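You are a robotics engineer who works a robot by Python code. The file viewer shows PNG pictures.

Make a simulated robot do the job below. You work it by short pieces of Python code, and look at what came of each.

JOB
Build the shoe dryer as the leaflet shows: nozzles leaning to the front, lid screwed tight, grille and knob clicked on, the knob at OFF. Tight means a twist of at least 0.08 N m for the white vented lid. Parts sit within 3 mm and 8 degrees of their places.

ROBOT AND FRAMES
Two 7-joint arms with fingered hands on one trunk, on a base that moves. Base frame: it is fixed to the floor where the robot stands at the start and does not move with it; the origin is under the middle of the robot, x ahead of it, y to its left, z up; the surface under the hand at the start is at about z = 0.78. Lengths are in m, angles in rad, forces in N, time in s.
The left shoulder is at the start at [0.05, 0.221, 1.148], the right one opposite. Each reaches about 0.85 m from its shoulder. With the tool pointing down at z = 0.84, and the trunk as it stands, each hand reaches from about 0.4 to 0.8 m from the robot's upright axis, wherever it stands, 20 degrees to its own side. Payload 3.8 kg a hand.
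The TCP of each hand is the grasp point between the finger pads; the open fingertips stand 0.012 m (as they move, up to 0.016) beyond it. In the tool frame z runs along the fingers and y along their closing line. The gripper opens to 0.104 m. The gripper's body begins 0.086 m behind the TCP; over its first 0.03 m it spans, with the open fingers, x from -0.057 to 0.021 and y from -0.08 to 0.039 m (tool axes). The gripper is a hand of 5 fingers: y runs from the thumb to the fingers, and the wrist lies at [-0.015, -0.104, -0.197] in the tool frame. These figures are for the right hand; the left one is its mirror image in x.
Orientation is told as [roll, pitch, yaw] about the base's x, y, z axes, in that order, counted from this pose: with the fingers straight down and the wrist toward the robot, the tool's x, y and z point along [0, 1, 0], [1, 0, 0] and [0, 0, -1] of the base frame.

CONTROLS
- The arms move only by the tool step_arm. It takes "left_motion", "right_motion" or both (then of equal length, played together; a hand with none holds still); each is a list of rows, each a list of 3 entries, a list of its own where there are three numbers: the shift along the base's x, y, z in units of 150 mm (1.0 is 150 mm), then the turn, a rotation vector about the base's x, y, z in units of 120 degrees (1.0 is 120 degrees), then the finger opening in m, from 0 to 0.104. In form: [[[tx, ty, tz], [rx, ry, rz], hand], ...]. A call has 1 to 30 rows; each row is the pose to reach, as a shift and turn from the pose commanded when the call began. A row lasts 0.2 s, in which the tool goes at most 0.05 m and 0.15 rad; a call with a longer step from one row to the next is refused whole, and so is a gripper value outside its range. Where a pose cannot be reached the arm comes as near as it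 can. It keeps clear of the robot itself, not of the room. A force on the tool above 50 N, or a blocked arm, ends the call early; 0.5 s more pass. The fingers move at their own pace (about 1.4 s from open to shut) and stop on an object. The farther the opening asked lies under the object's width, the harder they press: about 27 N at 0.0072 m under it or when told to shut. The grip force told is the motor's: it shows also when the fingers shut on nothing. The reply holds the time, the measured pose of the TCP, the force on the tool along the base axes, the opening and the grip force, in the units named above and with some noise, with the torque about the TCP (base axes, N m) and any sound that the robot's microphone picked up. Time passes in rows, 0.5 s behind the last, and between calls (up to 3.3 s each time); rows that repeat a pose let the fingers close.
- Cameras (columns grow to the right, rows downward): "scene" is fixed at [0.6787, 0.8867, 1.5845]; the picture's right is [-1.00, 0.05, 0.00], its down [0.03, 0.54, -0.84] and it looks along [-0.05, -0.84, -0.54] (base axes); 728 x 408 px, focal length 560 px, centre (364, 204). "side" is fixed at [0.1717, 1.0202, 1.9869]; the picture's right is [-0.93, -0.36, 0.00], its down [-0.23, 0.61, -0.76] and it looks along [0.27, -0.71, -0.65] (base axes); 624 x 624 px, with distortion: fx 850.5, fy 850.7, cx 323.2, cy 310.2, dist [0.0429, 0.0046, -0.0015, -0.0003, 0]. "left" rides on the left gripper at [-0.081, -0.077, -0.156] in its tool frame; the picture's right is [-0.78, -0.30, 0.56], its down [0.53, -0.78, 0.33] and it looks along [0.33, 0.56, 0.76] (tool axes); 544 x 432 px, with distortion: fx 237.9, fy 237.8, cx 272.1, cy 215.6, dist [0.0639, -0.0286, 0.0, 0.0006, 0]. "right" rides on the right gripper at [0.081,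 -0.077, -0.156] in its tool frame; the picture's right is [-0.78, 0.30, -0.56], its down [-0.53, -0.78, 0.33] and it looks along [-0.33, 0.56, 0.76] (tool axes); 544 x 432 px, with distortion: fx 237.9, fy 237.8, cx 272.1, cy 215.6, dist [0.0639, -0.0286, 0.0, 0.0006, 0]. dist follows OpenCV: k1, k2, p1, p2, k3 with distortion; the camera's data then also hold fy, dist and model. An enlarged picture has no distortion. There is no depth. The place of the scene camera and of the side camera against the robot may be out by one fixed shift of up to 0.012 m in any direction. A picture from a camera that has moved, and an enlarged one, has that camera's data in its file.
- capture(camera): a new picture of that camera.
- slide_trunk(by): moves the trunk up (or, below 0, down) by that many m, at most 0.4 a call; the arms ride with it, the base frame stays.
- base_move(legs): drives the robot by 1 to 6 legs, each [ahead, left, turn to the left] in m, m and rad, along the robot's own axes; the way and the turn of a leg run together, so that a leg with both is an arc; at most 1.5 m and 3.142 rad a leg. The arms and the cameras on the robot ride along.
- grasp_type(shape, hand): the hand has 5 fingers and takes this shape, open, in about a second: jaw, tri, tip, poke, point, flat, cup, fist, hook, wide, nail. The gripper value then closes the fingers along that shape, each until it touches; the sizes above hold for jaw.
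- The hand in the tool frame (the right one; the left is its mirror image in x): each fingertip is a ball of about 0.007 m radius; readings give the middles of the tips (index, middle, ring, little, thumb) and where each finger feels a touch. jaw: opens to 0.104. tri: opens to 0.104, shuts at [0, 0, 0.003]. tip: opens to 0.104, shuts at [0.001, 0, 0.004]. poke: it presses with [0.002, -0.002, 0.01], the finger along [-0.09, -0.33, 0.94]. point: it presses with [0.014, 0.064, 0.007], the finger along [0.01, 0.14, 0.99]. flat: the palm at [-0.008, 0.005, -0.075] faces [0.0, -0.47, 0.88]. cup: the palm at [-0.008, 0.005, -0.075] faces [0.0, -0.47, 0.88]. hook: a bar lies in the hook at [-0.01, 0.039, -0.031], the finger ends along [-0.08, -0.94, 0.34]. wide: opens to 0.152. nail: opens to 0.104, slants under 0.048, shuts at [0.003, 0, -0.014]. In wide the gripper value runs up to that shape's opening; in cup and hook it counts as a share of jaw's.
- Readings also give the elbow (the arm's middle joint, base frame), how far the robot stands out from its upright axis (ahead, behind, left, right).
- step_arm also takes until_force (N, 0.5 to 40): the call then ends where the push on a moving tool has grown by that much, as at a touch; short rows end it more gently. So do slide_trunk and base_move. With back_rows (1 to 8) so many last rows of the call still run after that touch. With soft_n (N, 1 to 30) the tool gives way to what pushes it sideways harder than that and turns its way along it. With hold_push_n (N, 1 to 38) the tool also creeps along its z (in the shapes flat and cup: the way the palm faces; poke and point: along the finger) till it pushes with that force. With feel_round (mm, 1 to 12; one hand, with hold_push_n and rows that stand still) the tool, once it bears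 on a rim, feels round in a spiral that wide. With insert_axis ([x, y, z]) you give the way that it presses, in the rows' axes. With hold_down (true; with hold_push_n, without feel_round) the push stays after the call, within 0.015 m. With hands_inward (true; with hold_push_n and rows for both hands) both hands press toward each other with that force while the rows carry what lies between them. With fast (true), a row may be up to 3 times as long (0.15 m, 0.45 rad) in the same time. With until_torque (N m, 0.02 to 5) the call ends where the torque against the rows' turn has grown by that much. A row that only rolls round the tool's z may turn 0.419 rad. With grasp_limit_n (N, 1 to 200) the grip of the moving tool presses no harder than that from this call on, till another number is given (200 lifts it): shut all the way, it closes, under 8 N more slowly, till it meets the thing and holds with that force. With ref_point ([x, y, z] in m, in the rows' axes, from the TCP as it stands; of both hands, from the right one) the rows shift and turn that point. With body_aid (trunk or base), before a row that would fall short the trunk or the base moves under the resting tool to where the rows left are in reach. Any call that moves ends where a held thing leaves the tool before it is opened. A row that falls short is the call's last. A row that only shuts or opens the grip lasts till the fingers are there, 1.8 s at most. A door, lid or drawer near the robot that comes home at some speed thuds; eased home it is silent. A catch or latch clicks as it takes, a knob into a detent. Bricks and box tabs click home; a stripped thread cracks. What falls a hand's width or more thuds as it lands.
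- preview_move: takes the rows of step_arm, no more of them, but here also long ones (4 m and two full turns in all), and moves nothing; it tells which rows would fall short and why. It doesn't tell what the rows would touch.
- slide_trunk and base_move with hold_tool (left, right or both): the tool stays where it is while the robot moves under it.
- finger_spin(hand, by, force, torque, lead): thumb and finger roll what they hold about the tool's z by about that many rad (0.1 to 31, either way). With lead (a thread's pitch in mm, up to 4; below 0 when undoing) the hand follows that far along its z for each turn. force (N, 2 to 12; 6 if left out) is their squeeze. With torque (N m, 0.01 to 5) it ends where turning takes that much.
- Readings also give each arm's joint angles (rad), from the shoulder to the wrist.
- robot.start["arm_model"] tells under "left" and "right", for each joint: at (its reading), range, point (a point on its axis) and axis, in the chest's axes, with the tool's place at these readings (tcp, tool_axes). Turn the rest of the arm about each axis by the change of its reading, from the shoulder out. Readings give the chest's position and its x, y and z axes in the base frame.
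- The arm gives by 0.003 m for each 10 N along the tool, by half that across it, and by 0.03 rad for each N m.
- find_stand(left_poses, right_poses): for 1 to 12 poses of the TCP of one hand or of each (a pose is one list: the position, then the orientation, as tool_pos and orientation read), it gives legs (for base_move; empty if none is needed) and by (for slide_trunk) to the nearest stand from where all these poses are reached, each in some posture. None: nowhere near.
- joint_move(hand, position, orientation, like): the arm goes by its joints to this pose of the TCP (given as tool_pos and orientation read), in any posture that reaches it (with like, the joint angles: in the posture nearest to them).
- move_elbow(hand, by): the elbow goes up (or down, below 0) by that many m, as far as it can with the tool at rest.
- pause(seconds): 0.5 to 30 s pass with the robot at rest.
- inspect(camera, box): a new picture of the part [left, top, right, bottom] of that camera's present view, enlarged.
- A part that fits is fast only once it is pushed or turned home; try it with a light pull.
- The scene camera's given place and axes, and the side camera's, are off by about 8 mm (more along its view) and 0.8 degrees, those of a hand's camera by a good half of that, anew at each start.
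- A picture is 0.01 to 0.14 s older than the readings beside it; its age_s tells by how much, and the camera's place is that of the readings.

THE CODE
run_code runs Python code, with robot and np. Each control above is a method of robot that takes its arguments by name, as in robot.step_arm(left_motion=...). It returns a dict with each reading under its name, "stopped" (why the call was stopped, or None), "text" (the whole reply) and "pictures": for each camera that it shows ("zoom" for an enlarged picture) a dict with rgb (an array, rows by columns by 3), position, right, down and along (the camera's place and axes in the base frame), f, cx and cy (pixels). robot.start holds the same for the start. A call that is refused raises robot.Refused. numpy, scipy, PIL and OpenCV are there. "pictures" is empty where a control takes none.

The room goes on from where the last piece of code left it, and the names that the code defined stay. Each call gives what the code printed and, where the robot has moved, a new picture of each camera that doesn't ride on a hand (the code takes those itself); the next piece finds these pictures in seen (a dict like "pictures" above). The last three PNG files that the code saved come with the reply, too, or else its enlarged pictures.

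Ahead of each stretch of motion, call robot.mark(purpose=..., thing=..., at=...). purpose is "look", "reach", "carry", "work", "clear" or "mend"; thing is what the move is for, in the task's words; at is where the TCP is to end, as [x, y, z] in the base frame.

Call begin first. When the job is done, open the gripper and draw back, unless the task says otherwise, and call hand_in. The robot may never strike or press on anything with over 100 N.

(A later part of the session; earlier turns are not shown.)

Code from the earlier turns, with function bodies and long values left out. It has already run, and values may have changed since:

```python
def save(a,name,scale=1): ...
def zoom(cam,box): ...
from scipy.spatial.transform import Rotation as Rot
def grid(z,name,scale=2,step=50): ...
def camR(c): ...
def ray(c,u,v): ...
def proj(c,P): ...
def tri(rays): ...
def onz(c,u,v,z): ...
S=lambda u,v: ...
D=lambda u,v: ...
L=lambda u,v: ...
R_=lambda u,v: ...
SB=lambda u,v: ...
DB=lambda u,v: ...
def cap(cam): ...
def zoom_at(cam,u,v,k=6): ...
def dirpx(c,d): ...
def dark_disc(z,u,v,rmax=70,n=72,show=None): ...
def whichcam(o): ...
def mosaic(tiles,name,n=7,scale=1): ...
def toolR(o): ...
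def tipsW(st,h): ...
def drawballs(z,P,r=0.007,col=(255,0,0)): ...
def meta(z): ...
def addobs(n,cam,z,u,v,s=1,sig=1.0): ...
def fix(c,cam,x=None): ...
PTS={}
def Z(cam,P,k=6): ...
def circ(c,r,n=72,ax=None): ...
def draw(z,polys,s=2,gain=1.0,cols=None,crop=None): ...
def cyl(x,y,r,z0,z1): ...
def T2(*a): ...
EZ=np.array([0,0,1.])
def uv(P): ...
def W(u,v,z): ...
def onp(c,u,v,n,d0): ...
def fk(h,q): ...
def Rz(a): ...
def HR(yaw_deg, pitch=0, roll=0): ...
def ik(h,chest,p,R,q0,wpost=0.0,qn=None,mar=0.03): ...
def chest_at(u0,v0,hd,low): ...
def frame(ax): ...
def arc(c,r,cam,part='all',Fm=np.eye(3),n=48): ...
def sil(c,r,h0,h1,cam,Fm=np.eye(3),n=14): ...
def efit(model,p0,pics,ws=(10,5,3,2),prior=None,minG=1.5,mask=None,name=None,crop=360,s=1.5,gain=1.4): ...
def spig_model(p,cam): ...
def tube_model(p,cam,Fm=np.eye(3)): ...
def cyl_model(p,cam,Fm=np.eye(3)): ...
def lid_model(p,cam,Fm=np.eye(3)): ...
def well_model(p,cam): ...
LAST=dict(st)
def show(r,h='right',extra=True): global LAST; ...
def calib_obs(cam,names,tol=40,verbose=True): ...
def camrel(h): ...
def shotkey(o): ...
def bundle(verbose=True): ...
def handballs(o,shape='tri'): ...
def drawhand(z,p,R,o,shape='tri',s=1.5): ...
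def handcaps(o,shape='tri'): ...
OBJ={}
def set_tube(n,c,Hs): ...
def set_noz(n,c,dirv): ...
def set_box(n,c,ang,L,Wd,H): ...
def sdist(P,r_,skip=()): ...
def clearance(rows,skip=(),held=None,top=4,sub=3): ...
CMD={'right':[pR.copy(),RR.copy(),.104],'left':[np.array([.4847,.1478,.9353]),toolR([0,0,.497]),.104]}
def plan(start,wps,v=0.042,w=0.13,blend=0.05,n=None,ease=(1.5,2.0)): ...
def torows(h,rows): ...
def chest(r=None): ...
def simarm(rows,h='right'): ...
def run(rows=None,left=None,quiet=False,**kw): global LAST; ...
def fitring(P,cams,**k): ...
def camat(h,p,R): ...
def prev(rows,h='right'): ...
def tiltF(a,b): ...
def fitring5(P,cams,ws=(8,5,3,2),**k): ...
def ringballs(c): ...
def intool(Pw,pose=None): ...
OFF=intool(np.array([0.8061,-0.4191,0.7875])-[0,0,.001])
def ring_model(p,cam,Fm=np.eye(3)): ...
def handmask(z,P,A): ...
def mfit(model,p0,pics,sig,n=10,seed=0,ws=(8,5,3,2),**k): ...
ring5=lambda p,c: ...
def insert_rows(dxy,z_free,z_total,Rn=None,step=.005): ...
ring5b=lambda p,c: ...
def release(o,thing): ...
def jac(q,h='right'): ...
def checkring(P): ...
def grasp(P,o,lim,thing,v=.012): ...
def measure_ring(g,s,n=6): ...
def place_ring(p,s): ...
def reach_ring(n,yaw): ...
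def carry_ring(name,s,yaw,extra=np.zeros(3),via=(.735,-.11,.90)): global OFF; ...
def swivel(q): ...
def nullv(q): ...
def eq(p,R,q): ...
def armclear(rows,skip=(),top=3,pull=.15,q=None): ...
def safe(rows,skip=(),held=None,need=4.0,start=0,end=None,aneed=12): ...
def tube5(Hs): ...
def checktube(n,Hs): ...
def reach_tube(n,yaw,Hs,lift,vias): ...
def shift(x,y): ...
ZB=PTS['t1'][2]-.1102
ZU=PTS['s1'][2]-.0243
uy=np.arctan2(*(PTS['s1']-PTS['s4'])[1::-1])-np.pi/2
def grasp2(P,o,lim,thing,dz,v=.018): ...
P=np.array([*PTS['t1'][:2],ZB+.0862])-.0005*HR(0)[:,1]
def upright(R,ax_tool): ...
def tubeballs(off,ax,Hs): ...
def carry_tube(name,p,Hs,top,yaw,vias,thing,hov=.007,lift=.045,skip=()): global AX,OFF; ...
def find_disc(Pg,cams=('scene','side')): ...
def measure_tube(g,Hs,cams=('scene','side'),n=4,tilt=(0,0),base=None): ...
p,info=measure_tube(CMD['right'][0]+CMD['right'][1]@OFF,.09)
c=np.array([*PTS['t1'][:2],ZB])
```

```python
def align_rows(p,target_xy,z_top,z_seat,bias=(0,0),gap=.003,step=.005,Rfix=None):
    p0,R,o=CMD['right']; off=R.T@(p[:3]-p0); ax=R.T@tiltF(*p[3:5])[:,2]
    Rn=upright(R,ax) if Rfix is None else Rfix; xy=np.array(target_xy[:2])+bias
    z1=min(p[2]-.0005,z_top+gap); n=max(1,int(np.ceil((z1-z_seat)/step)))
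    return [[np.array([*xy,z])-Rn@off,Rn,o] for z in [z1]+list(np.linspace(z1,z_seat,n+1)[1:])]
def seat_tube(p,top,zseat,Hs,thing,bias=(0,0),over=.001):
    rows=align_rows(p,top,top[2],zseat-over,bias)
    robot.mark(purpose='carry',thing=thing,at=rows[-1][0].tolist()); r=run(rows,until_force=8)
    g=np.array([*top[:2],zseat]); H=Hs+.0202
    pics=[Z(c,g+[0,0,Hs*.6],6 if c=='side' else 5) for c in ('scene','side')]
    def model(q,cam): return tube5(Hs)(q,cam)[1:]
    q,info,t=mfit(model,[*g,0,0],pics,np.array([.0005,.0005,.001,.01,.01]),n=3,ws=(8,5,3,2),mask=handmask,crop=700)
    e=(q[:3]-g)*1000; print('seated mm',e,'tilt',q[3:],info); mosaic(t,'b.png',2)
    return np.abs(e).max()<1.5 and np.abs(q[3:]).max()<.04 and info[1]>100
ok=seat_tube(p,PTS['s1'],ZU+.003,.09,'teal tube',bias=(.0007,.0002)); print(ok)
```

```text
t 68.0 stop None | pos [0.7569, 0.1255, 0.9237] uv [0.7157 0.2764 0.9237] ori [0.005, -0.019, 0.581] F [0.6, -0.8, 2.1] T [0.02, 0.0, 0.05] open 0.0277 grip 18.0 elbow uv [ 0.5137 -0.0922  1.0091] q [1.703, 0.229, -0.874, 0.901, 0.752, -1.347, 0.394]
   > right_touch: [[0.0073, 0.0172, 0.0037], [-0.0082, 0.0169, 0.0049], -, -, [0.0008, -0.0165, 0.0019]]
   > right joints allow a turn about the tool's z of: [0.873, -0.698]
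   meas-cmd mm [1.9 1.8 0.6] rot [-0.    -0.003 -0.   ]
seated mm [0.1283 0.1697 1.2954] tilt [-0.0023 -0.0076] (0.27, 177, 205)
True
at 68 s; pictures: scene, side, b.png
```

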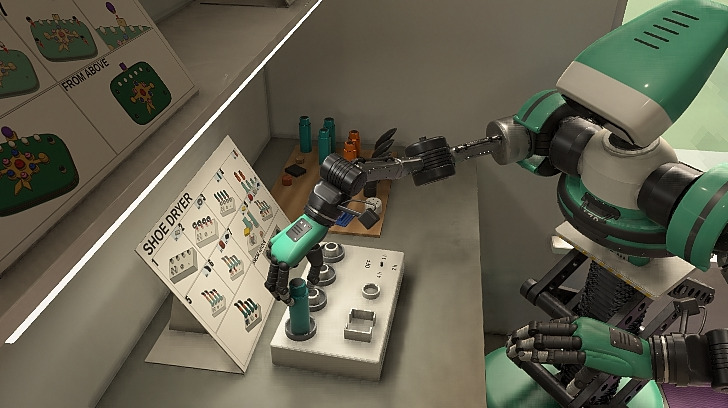

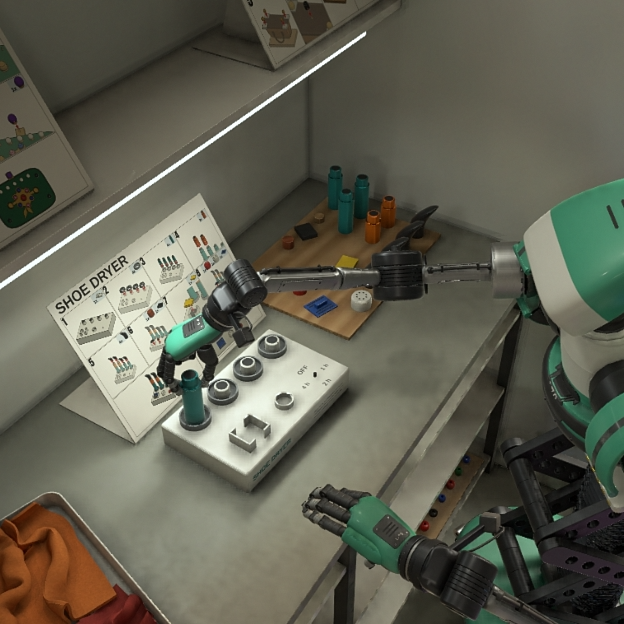

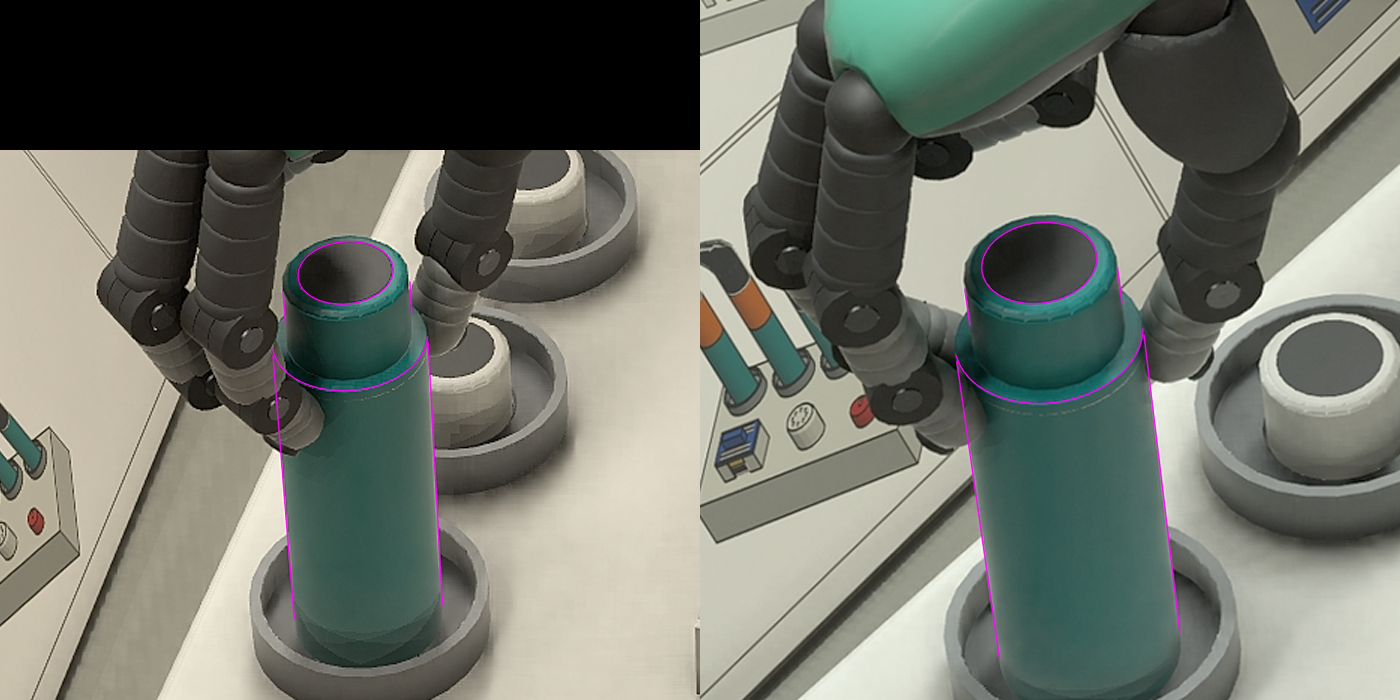

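```python
def tube_z(top,zseat,Hs,name='b.png'):
    g=np.array([*top[:2],zseat]); pics=[Z(c,g+[0,0,Hs*.6],6 if c=='side' else 5) for c in ('scene','side')]
    q,info,t=mfit(lambda q,cam:tube5(Hs)(q,cam)[1:],[*g,0,0],pics,np.array([.0005,.0005,.001,.01,.01]),n=3,ws=(8,5,3,2),mask=handmask,crop=700)
    print('seated mm',(q[:3]-g)*1000,'tilt',q[3:],info); return q
p0,R,o=CMD['right']
robot.mark(purpose='work',thing='teal tube',at=(p0-[0,0,.0025]).tolist())
r=run([[p0-[0,0,.0025],R,o]]*2)
q=tube_z(PTS['s1'],ZU+.003,.09)
```

```text
t 68.5 stop None | pos [0.757, 0.1256, 0.9233] uv [0.7158 0.2765 0.9233] ori [0.005, -0.021, 0.582] F [1.0, -0.8, 5.5] T [0.01, 0.01, 0.0] open 0.0278 grip 18.0 elbow uv [ 0.5121 -0.092   1.0091] q [1.702, 0.229, -0.874, 0.899, 0.75, -1.344, 0.394]
   > right_touch: [[0.0067, 0.0169, 0.0049], [-0.0082, 0.017, 0.0045], -, -, [0.0004, -0.0172, 0.0019]]
   > right joints allow a turn about the tool's z of: [0.873, -0.698]
   meas-cmd mm [2.  1.9 2.7] rot [ 0.001 -0.005  0.001]
seated mm [-0.0033  0.4798  1.5624] tilt [-0.0029 -0.0055] (0.3, 174, 202)
at 69 s; pictures: scene, side, 519_zoom.png, 521_zoom.png
```

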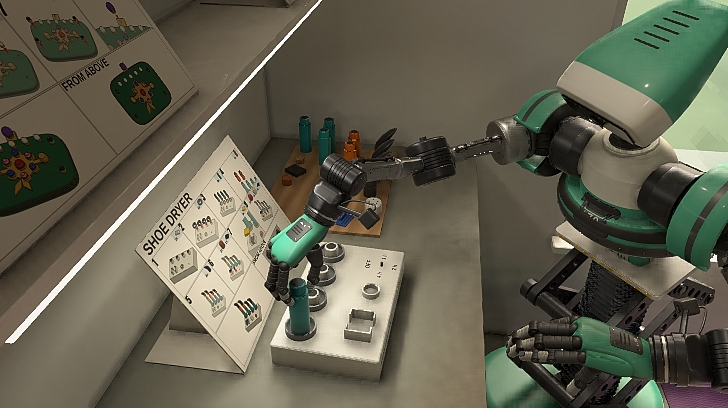

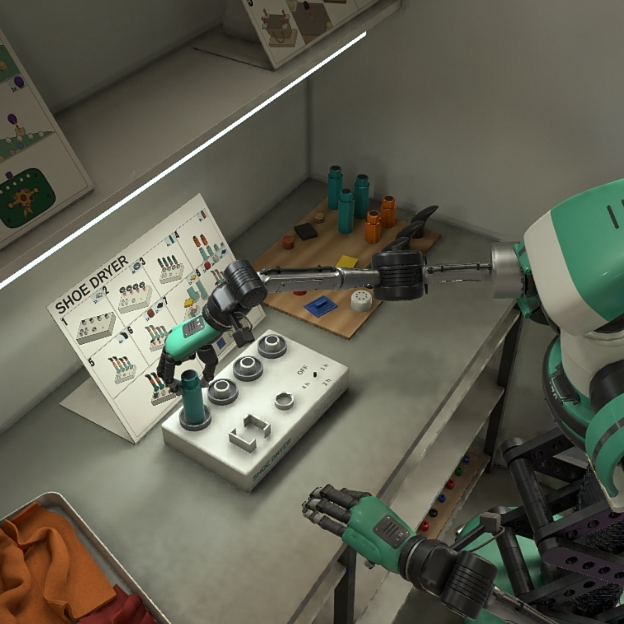

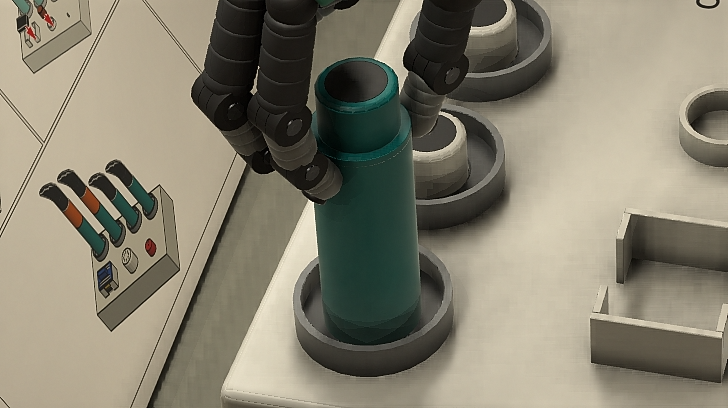

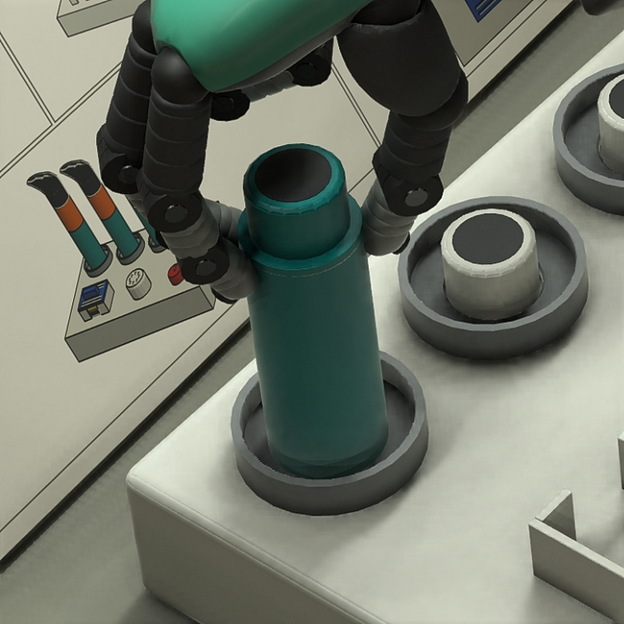

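```python
ZS=ZU+.004
OBJ['peg_t1']=[(*PTS['t1'][:2],.0135,ZB,ZB+.014)]
p0,R,o=CMD['right']; robot.mark(purpose='clear',thing='teal tube',at=p0.tolist()); r=run([[p0+[0,0,.003],R,.052]])
set_tube('T1',[*PTS['s1'][:2],ZS],.09); del OBJ['s1']
P,ok=reach_tube('t2',10,.09,.065,[(W(.74,-.10,.975),HR(22),.052)]); print(ok)
```

```text
t 69.3 stop None | pos [0.7557, 0.1232, 0.9228] uv [0.715  0.2739 0.9228] ori [0.003, -0.018, 0.581] F [-1.0, -0.2, -0.5] T [0.01, -0.01, -0.01] open 0.0347 grip 0.1 elbow uv [ 0.5162 -0.093   1.0083] q [1.7, 0.232, -0.874, 0.904, 0.752, -1.351, 0.396]
   > right joints allow a turn about the tool's z of: [0.873, -0.698]
   meas-cmd mm [ 0.7 -0.5 -0.8] rot [-0.003 -0.004 -0.   ]
n 22 hand [('t2', 18.7, 19), ('T1', 28.0, 0), ('o1', 53.1, 19), ('t4', 54.7, 19)] 
  arm0 ([('n1', 49, 7), ('n2', 58, 9), ('n3', 82, 10)], 'ikerr 0.0000 dmax 0.594', array([ 0.4 ,  1.11,  0.87,  1.35,  0.82, -1.63, -0.17]), array([ 0.464, -0.432,  0.927]), 30) 
  armP ([('n1', 37, 8), ('n2', 49, 10), ('n3', 73, 11)], 'ikerr 0.0000 dmax 0.594', array([ 0.42,  1.1 ,  0.86,  1.35,  0.81, -1.64, -0.18]), array([ 0.465, -0.43 ,  0.926]), 29)
t 74.3 stop None | pos [0.7258, -0.592, 0.9217] uv [ 0.8308 -0.4325  0.9217] ori [0.001, 0.001, -0.031] F [-0.4, -0.3, 0.4] T [-0.01, -0.02, 0.0] open 0.0521 grip 0.0 elbow uv [ 0.4    -0.4966  1.0982] q [1.196, 1.951, -0.944, 1.347, 1.794, -0.974, 0.003]
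   > right joints allow a turn about the tool's z of: [1.222, -0.873]
   meas-cmd mm [ 0.8 -1.  -0. ] rot [ 0.001  0.001 -0.001]
tube off [ 0.048  -0.3133] (0.25, 251, 270)
True
at 74 s; pictures: scene, side, a.png
```

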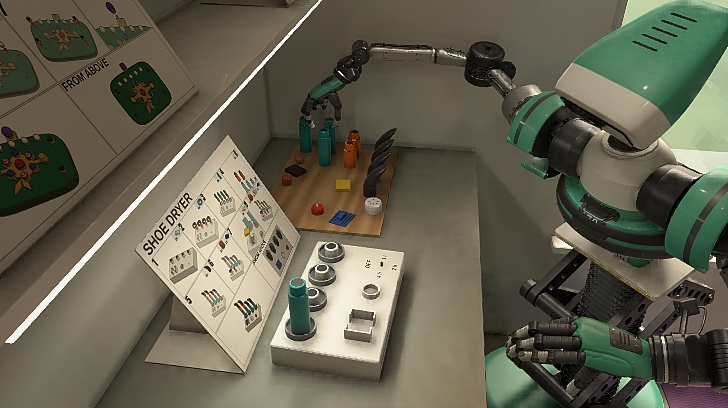

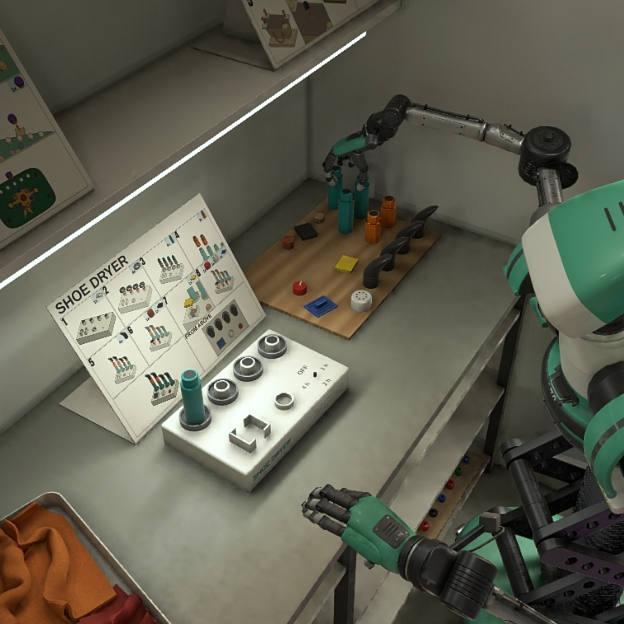

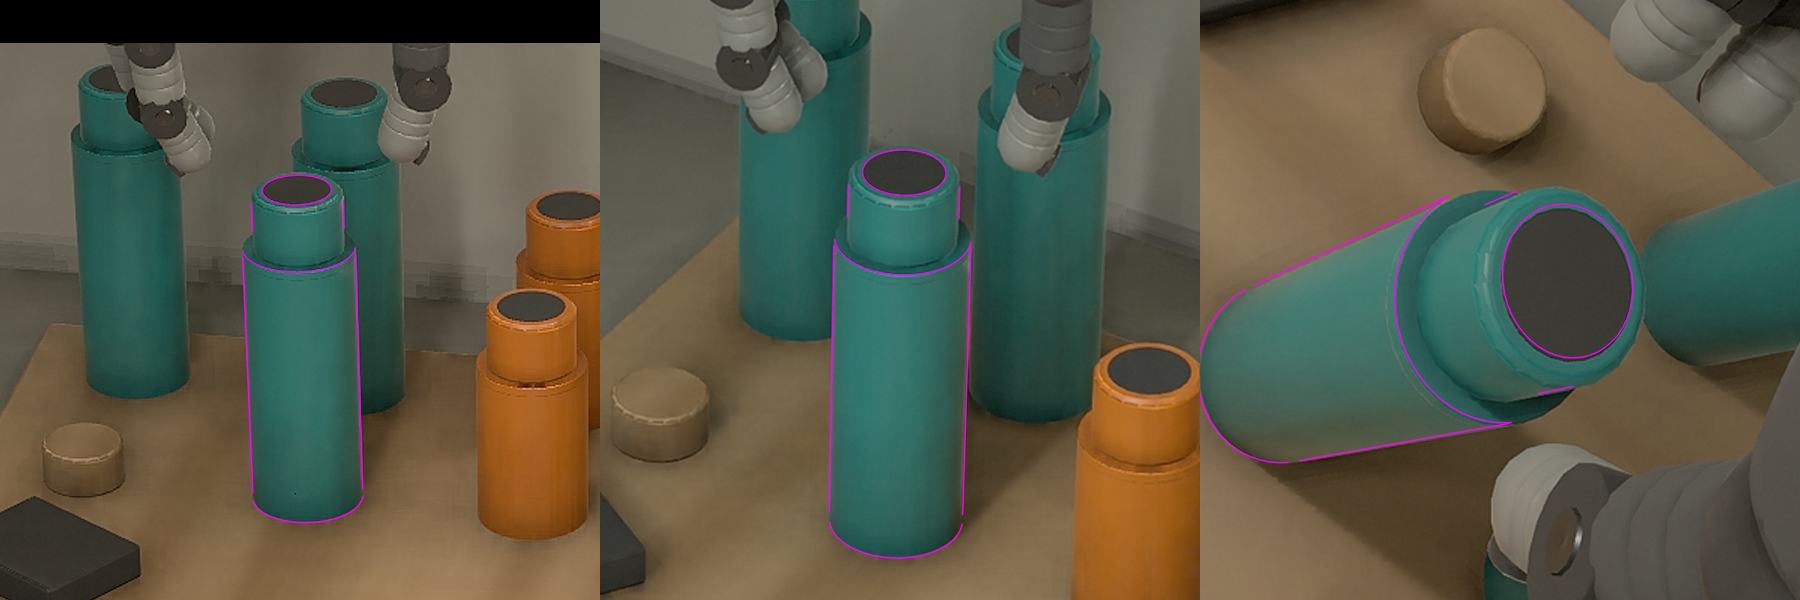

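```python
qr=np.array([1.365,0.73,-0.866,1.613,0.723,-1.482,0.803])
for q in ([1.026,1.915,-0.906,2.025,1.15,-0.981,1.124],[1.311,0.918,-0.761,1.822,0.771,-1.628,0.939],[1.145,1.494,-0.442,0.92,1.239,-1.225,0.047],[0.953,1.599,-0.565,0.997,1.459,-1.03,0.124],[1.763,0.183,-0.817,0.801,0.749,-1.379,0.339],LAST['right_joint angles']):
    q=np.array(q); print(round(nullv(q)@(q-qr),2),end=' ')
print()
def measure_tube(g,Hs,cams=('scene','side'),n=6,tilt=(0,0)):
    H=Hs+.0202; pics=[Z(c,g+[0,0,Hs*.55],6 if c=='side' else 5) for c in cams]
    p,info,t=mfit(tube5(Hs),[*g,*tilt],pics,np.array([.0015,.0015,.001,.02,.02]),n=n,ws=(16,10,6,3,2),mask=handmask,crop=640); print('tube',p,info)
    z=Z('right',g+[0,0,Hs*.4],3); mosaic(t+[draw(z,tube5(Hs)(p,z['position']),s=1.5,gain=1.5,crop=(g+[0,0,Hs*.4],640))],'a.png',3); return p,info
def carry_tube(name,p,Hs,top,yaw,vias,thing,hov=.007,lift=.05,skip=()):
    global OFF,AX
    OFF=intool(p[:3]); AX=CMD['right'][1].T@tiltF(*p[3:5])[:,2]; OBJ.pop(name,None)
    R1=upright(HR(yaw),AX); H1=top+[0,0,hov]-R1@OFF; p0=CMD['right'][0]
    rows=plan(CMD['right'],[(p0+[0,0,lift],None,None)]+vias+[(H1+[0,0,.022],R1,None),(H1,None,None)],blend=[.022]+[.08]*len(vias)+[.02],ease=(3,4))
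    if not safe(rows,held=tubeballs(OFF,AX,Hs),start=2,skip=skip): print('NOT SAFE'); return None,None
    robot.mark(purpose='carry',thing=thing,at=(H1-[0,0,.028]).tolist()); r=run(rows)
    OBJ['peg_'+name]=[(*p[:2],.0135,ZB,ZB+.014)]
    p,info=measure_tube(CMD['right'][0]+R1@OFF,Hs); print('off mm',(p[:3]-top)*1000); return p,info
def pick_tube(n,Hs,thing):
    P=np.array([*PTS[n][:2],ZB+Hs-.0038])-.0005*CMD['right'][1][:,1]
    r=grasp2(P,.02,18,thing,.012)
    p,info=measure_tube(np.array([*PTS[n][:2],ZB]),Hs,n=3); return p,(.024<r['right_opening']<.036 and info[1]>.7*info[2])
p,ok=pick_tube('t2',.09,'teal tube')
if ok: p,info=carry_tube('t2',p,.09,PTS['s2'],35,[(W(.74,-.10,.974),HR(22),None)],'teal tube')
```

```text
0.7 -0.02 -0.29 0.6 -0.11 1.06 
t 76.9 stop None | pos [0.7251, -0.5915, 0.8745] uv [ 0.83   -0.4322  0.8745] ori [-0.001, 0.001, -0.031] F [0.5, 0.1, 0.9] T [0.0, 0.03, -0.01] open 0.0276 grip 17.9 elbow uv [ 0.4039 -0.4938  1.0919] q [1.199, 1.955, -1.079, 1.391, 1.813, -0.841, 0.016]
   > right_touch: [[0.0067, 0.0153, 0.0043], [-0.0079, 0.017, 0.0042], -, -, [-0.001, -0.017, 0.003]]
   > right joints allow a turn about the tool's z of: [1.745, -1.047]
   meas-cmd mm [ 0.6 -0.5 -1.2] rot [-0.001  0.001 -0.001]
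   tips [[0.0089, 0.02, 0.0038], [-0.0104, 0.0215, 0.0041], [-0.0251, -0.0068, -0.0604], [-0.0351, -0.0088, -0.0663], [0.0005, -0.0223, 0.0032]]
tube [ 0.7236 -0.5906  0.7904  0.0063  0.0151] (0.25, 232, 252)
n 21 hand [('s2', 7.1, 18), ('ring2', 18.1, 18), ('s3', 29.2, 14), ('s4', 29.4, 13)] 
  arm0 ([('wall', 45, 0), ('n1', 59, 13), ('n2', 67, 12)], 'ikerr 0.0000 dmax 0.537', array([ 1.82,  0.54, -1.14,  1.27,  0.95, -1.46,  0.71]), array([ 0.549, -0.17 ,  1.03 ]), 70) 
  armP ([('wall', 43, 3), ('n1', 72, 14), ('n2', 82, 13)], 'ikerr 0.0000 dmax 0.537', array([ 1.75,  0.5 , -1.01,  1.27,  0.86, -1.51,  0.67]), array([ 0.546, -0.162,  1.014]), 63)
t 81.5 stop None | pos [0.7392, 0.049, 0.9502] uv [0.7139 0.1979 0.9502] ori [-0.005, -0.012, 0.406] F [-0.5, -0.2, 0.5] T [0.0, 0.01, -0.02] open 0.0276 grip 17.8 elbow uv [ 0.5389 -0.1479  0.9923] q [1.621, 0.428, -0.808, 1.265, 0.696, -1.58, 0.593]
   > right_touch: [[0.0061, 0.016, 0.0043], [-0.0082, 0.0169, 0.0046], -, -, [0.0002, -0.0181, 0.0025]]
   > right joints allow a turn about the tool's z of: [1.222, -1.222]
   meas-cmd mm [ 1.  -1.6 -1.2] rot [-0.001  0.003 -0.001]
tube [ 0.741   0.049   0.866  -0.0033 -0.0054] (0.25, 216, 243)
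off mm [ 2.3764 -1.6609  6.926 ]
at 82 s; pictures: scene, side, a.png
```

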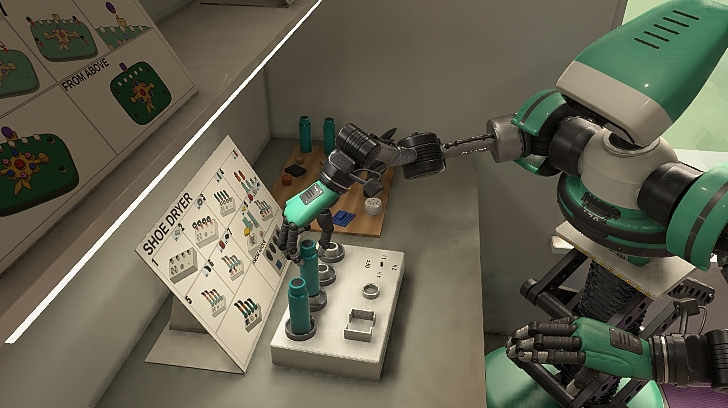

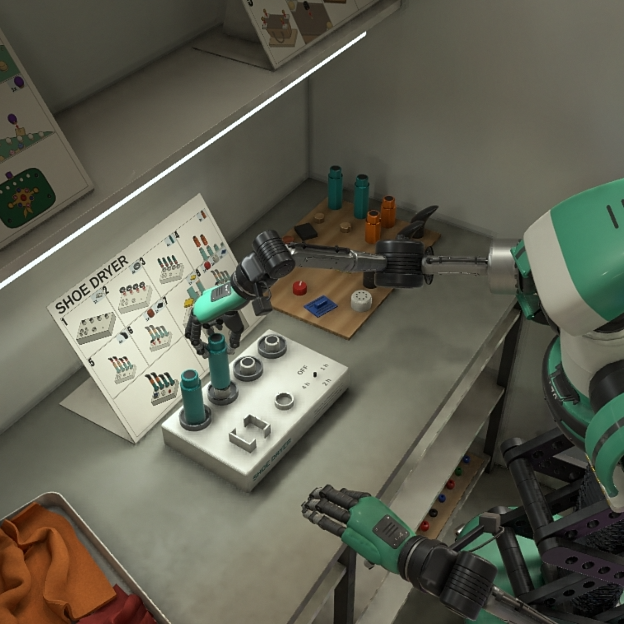

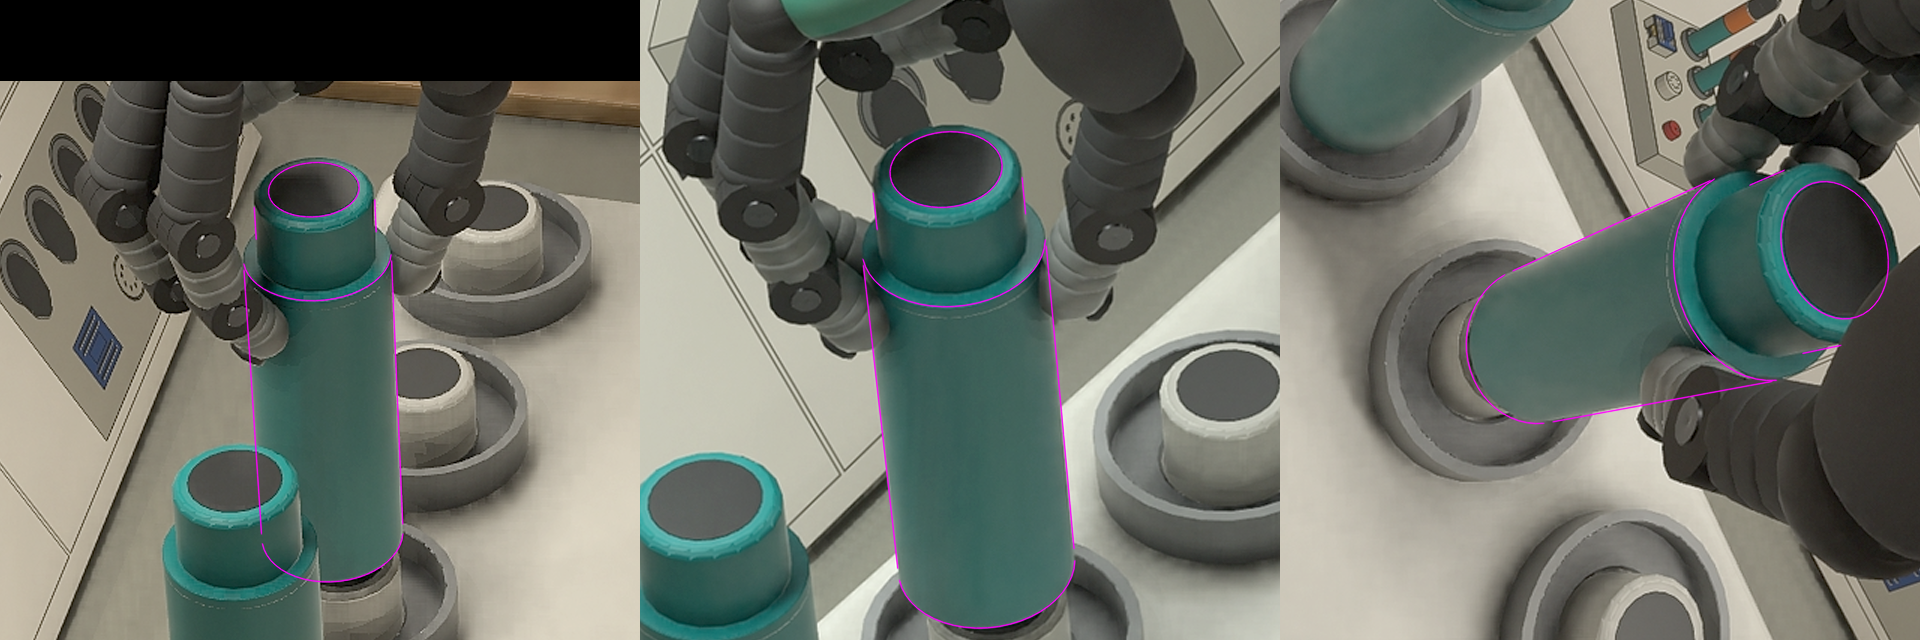

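```python
ok=seat_tube(p,PTS['s2'],ZS,.09,'teal tube',bias=(.0002,0),over=.002); print(ok)
if ok and r['stopped'] is None:
    release(.052,'teal tube'); set_tube('T2',[*PTS['s2'][:2],ZS],.09); del OBJ['s2']
    P,ok=reach_tube('t3',-15,.09,.065,[(W(.75,-.12,.975),HR(15),.052)]); print(ok)
```

```text
t 83.4 stop None | pos [0.7372, 0.0531, 0.9238] uv [0.7111 0.2015 0.9238] ori [-0.001, -0.013, 0.41] F [-0.6, 0.5, 2.9] T [0.0, 0.04, 0.01] open 0.0276 grip 18.7 elbow uv [ 0.5365 -0.152   0.9748] q [1.56, 0.443, -0.813, 1.306, 0.677, -1.546, 0.62]
   > right_touch: [[0.0056, 0.0163, 0.004], [-0.008, 0.0175, 0.0045], -, -, [-0.0012, -0.0178, 0.003]]
   > right joints allow a turn about the tool's z of: [1.222, -1.396]
   meas-cmd mm [0.7 1.1 1.6] rot [ 0.    -0.001  0.003]
seated mm [-0.5524 -0.3346  0.2931] tilt [ 0.0033 -0.0014] (0.28, 172, 199)
True
t 85.1 stop None | pos [0.7371, 0.0523, 0.9224] uv [0.7112 0.2007 0.9224] ori [-0.002, -0.013, 0.408] F [0.0, 0.3, 0.0] T [0.02, -0.01, 0.0] open 0.0519 grip 0.0 elbow uv [ 0.5365 -0.152   0.9748] q [1.559, 0.443, -0.813, 1.306, 0.677, -1.546, 0.62]
   > left_mean force: [-0.08, 0.09, -0.18]
   > right_mean force: [-0.12, 0.36, 1.05]
   > right joints allow a turn about the tool's z of: [1.222, -1.396]
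   meas-cmd mm [0.6 0.3 0.2] rot [-0.001 -0.002  0.001]
n 22 hand [('t3', 18.7, 19), ('t4', 27.3, 19), ('T2', 28.2, 0), ('wall', 37.7, 18)] 
  arm0 ([('n1', 42, 6), ('n2', 54, 7), ('n3', 78, 9)], 'ikerr 0.0000 dmax 0.598', array([ 1.07,  1.32,  0.09,  0.77,  0.7 , -1.35,  0.06]), array([ 0.502, -0.415,  1.005]), 38) 
  armP ([('n1', 53, 5), ('n2', 65, 7), ('wall', 67, 15)], 'ikerr 0.0000 dmax 0.598', array([ 1.49,  1.5 , -0.78,  0.77,  1.13, -1.21,  0.18]), array([ 0.486, -0.436,  1.039]), 67)
t 89.9 stop None | pos [0.7859, -0.6798, 0.9199] uv [ 0.9074 -0.5063  0.9199] ori [0.0, 0.001, -0.466] F [0.0, 0.2, -0.6] T [0.01, 0.01, 0.0] open 0.0522 grip 0.1 elbow uv [ 0.495  -0.4293  1.0203] q [1.134, 1.421, -0.213, 0.759, 0.929, -1.276, 0.127]
   > right joints allow a turn about the tool's z of: [0.873, -0.349]
   meas-cmd mm [ 1.6 -0.9 -1.8] rot [0.    0.001 0.   ]
tube off [ 0.1011 -0.3604] (0.45, 231, 267)
True
at 90 s; pictures: scene, side, b.png, a.png
```

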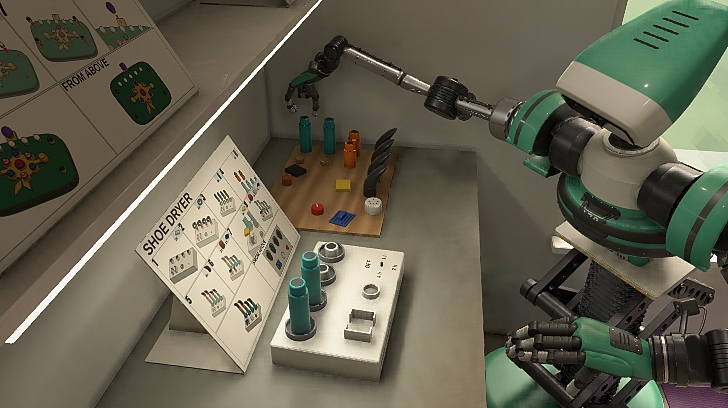

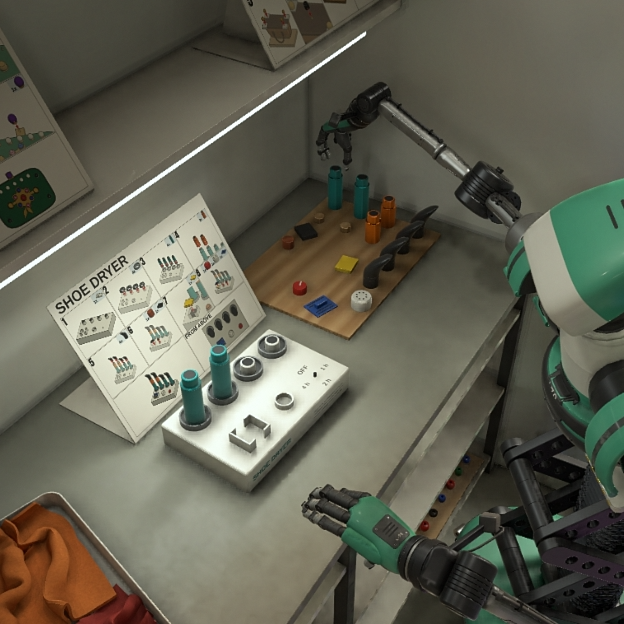

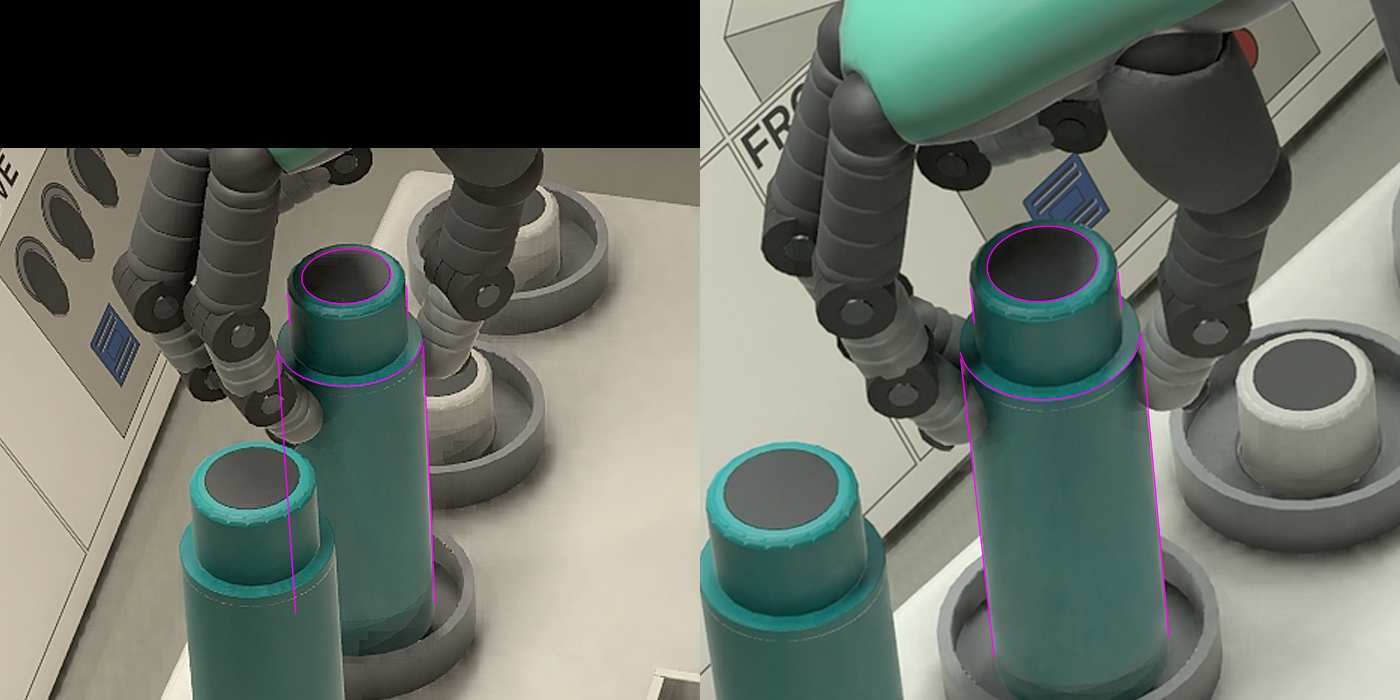

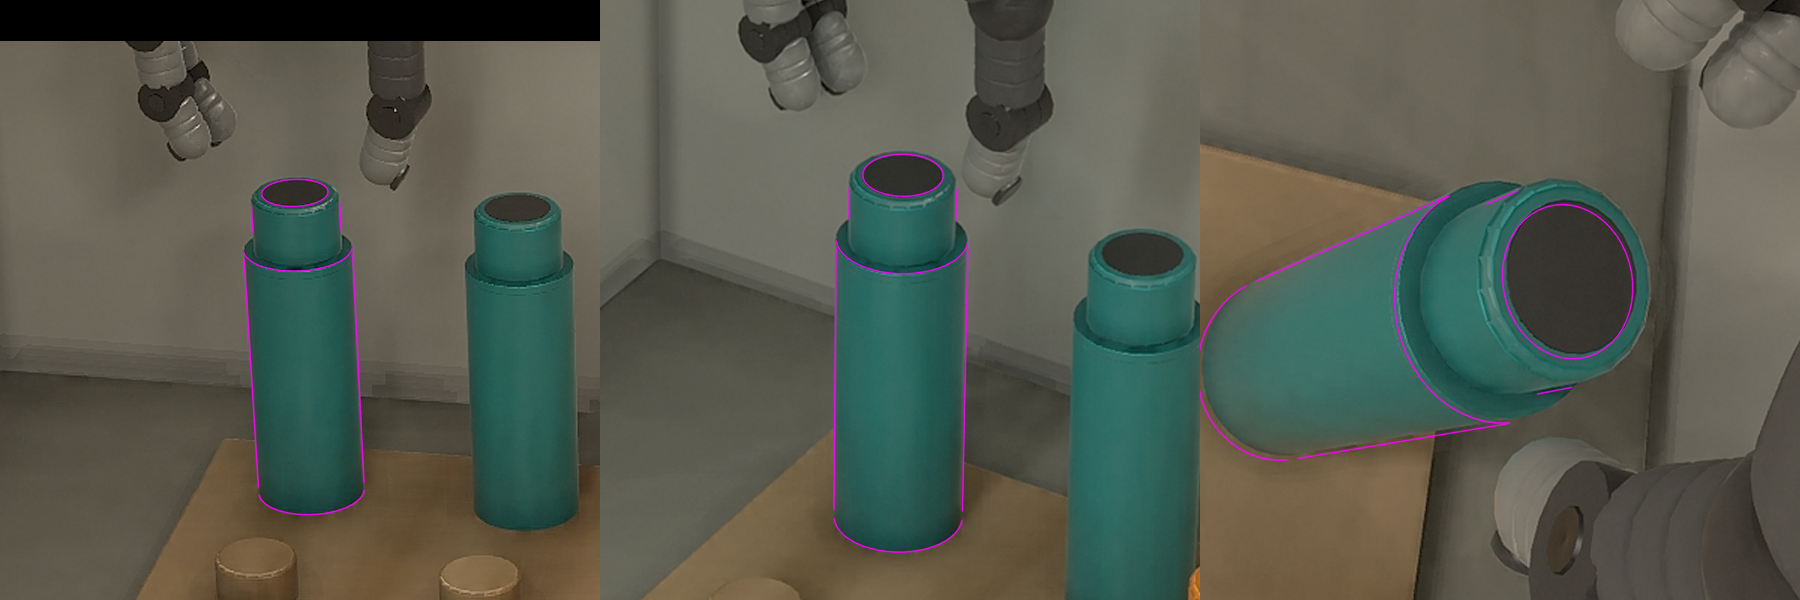

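```python
p,ok=pick_tube('t3',.09,'teal tube')
if ok: p,info=carry_tube('t3',p,.09,PTS['s3'],28,[(W(.745,-.12,.974),HR(15),None)],'teal tube')
```

```text
t 92.6 stop None | pos [0.7841, -0.679, 0.8744] uv [ 0.9055 -0.5059  0.8744] ori [0.0, 0.0, -0.466] F [0.3, -1.2, -0.1] T [-0.01, -0.01, 0.02] open 0.0283 grip 17.3 elbow uv [ 0.4777 -0.4492  1.0325] q [0.651, 1.564, -0.195, 0.831, 1.302, -1.061, 0.246]
   > right_touch: [[0.0068, 0.0179, 0.0033], [-0.0077, 0.0169, 0.0032], -, -, [0.0007, -0.0175, 0.0031]]
   > right joints allow a turn about the tool's z of: [1.047, -0.349]
   meas-cmd mm [ 0.3 -0.3 -1.3] rot [0. 0. 0.]
   tips [[0.0089, 0.0212, 0.0044], [-0.0096, 0.0212, 0.0041], [-0.025, -0.0071, -0.0605], [-0.0361, -0.0067, -0.0658], [-0.0001, -0.0218, 0.0029]]
tube [ 0.7829 -0.6796  0.7902 -0.0134  0.0159] (0.47, 199, 236)
n 21 hand [('s3', 7.0, 18), ('ring3', 18.0, 18), ('s4', 29.1, 15), ('unit', 31.0, 18)] 
  arm0 ([('n1', 58, 15), ('wall', 63, 6), ('n2', 66, 14)], 'ikerr 0.0000 dmax 0.594', array([ 1.74,  0.78, -1.08,  1.56,  0.97, -1.55,  0.86]), array([ 0.558, -0.24 ,  1.021]), 70) 
  armP ([('wall', 62, 6), ('n1', 74, 20), ('n2', 83, 15)], 'ikerr 0.0000 dmax 0.594', array([ 1.6 ,  0.71, -0.88,  1.56,  0.84, -1.63,  0.8 ]), array([ 0.555, -0.226,  0.993]), 61)
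t 97.3 stop None | pos [0.7214, -0.0227, 0.9527] uv [0.711  0.1241 0.9527] ori [0.019, -0.008, 0.286] F [-0.1, 0.4, -0.9] T [-0.02, -0.02, 0.01] open 0.0271 grip 18.1 elbow uv [ 0.5213 -0.2546  1.1727] q [-0.565, 2.428, 0.906, 1.559, 1.555, -1.038, 1.031]
   > right_touch: [[0.0063, 0.0156, 0.0039], [-0.0079, 0.0172, 0.004], -, -, [-0.0019, -0.018, 0.003]]
   > right joints allow a turn about the tool's z of: [0.698, -1.571]
   meas-cmd mm [1.4 0.8 1.1] rot [-0.     0.     0.002]
tube [ 0.7199 -0.0229  0.8684  0.0053  0.0113] (0.26, 216, 247)
off mm [-0.2494  0.134   9.311 ]
at 97 s; pictures: scene, side, a.png
```

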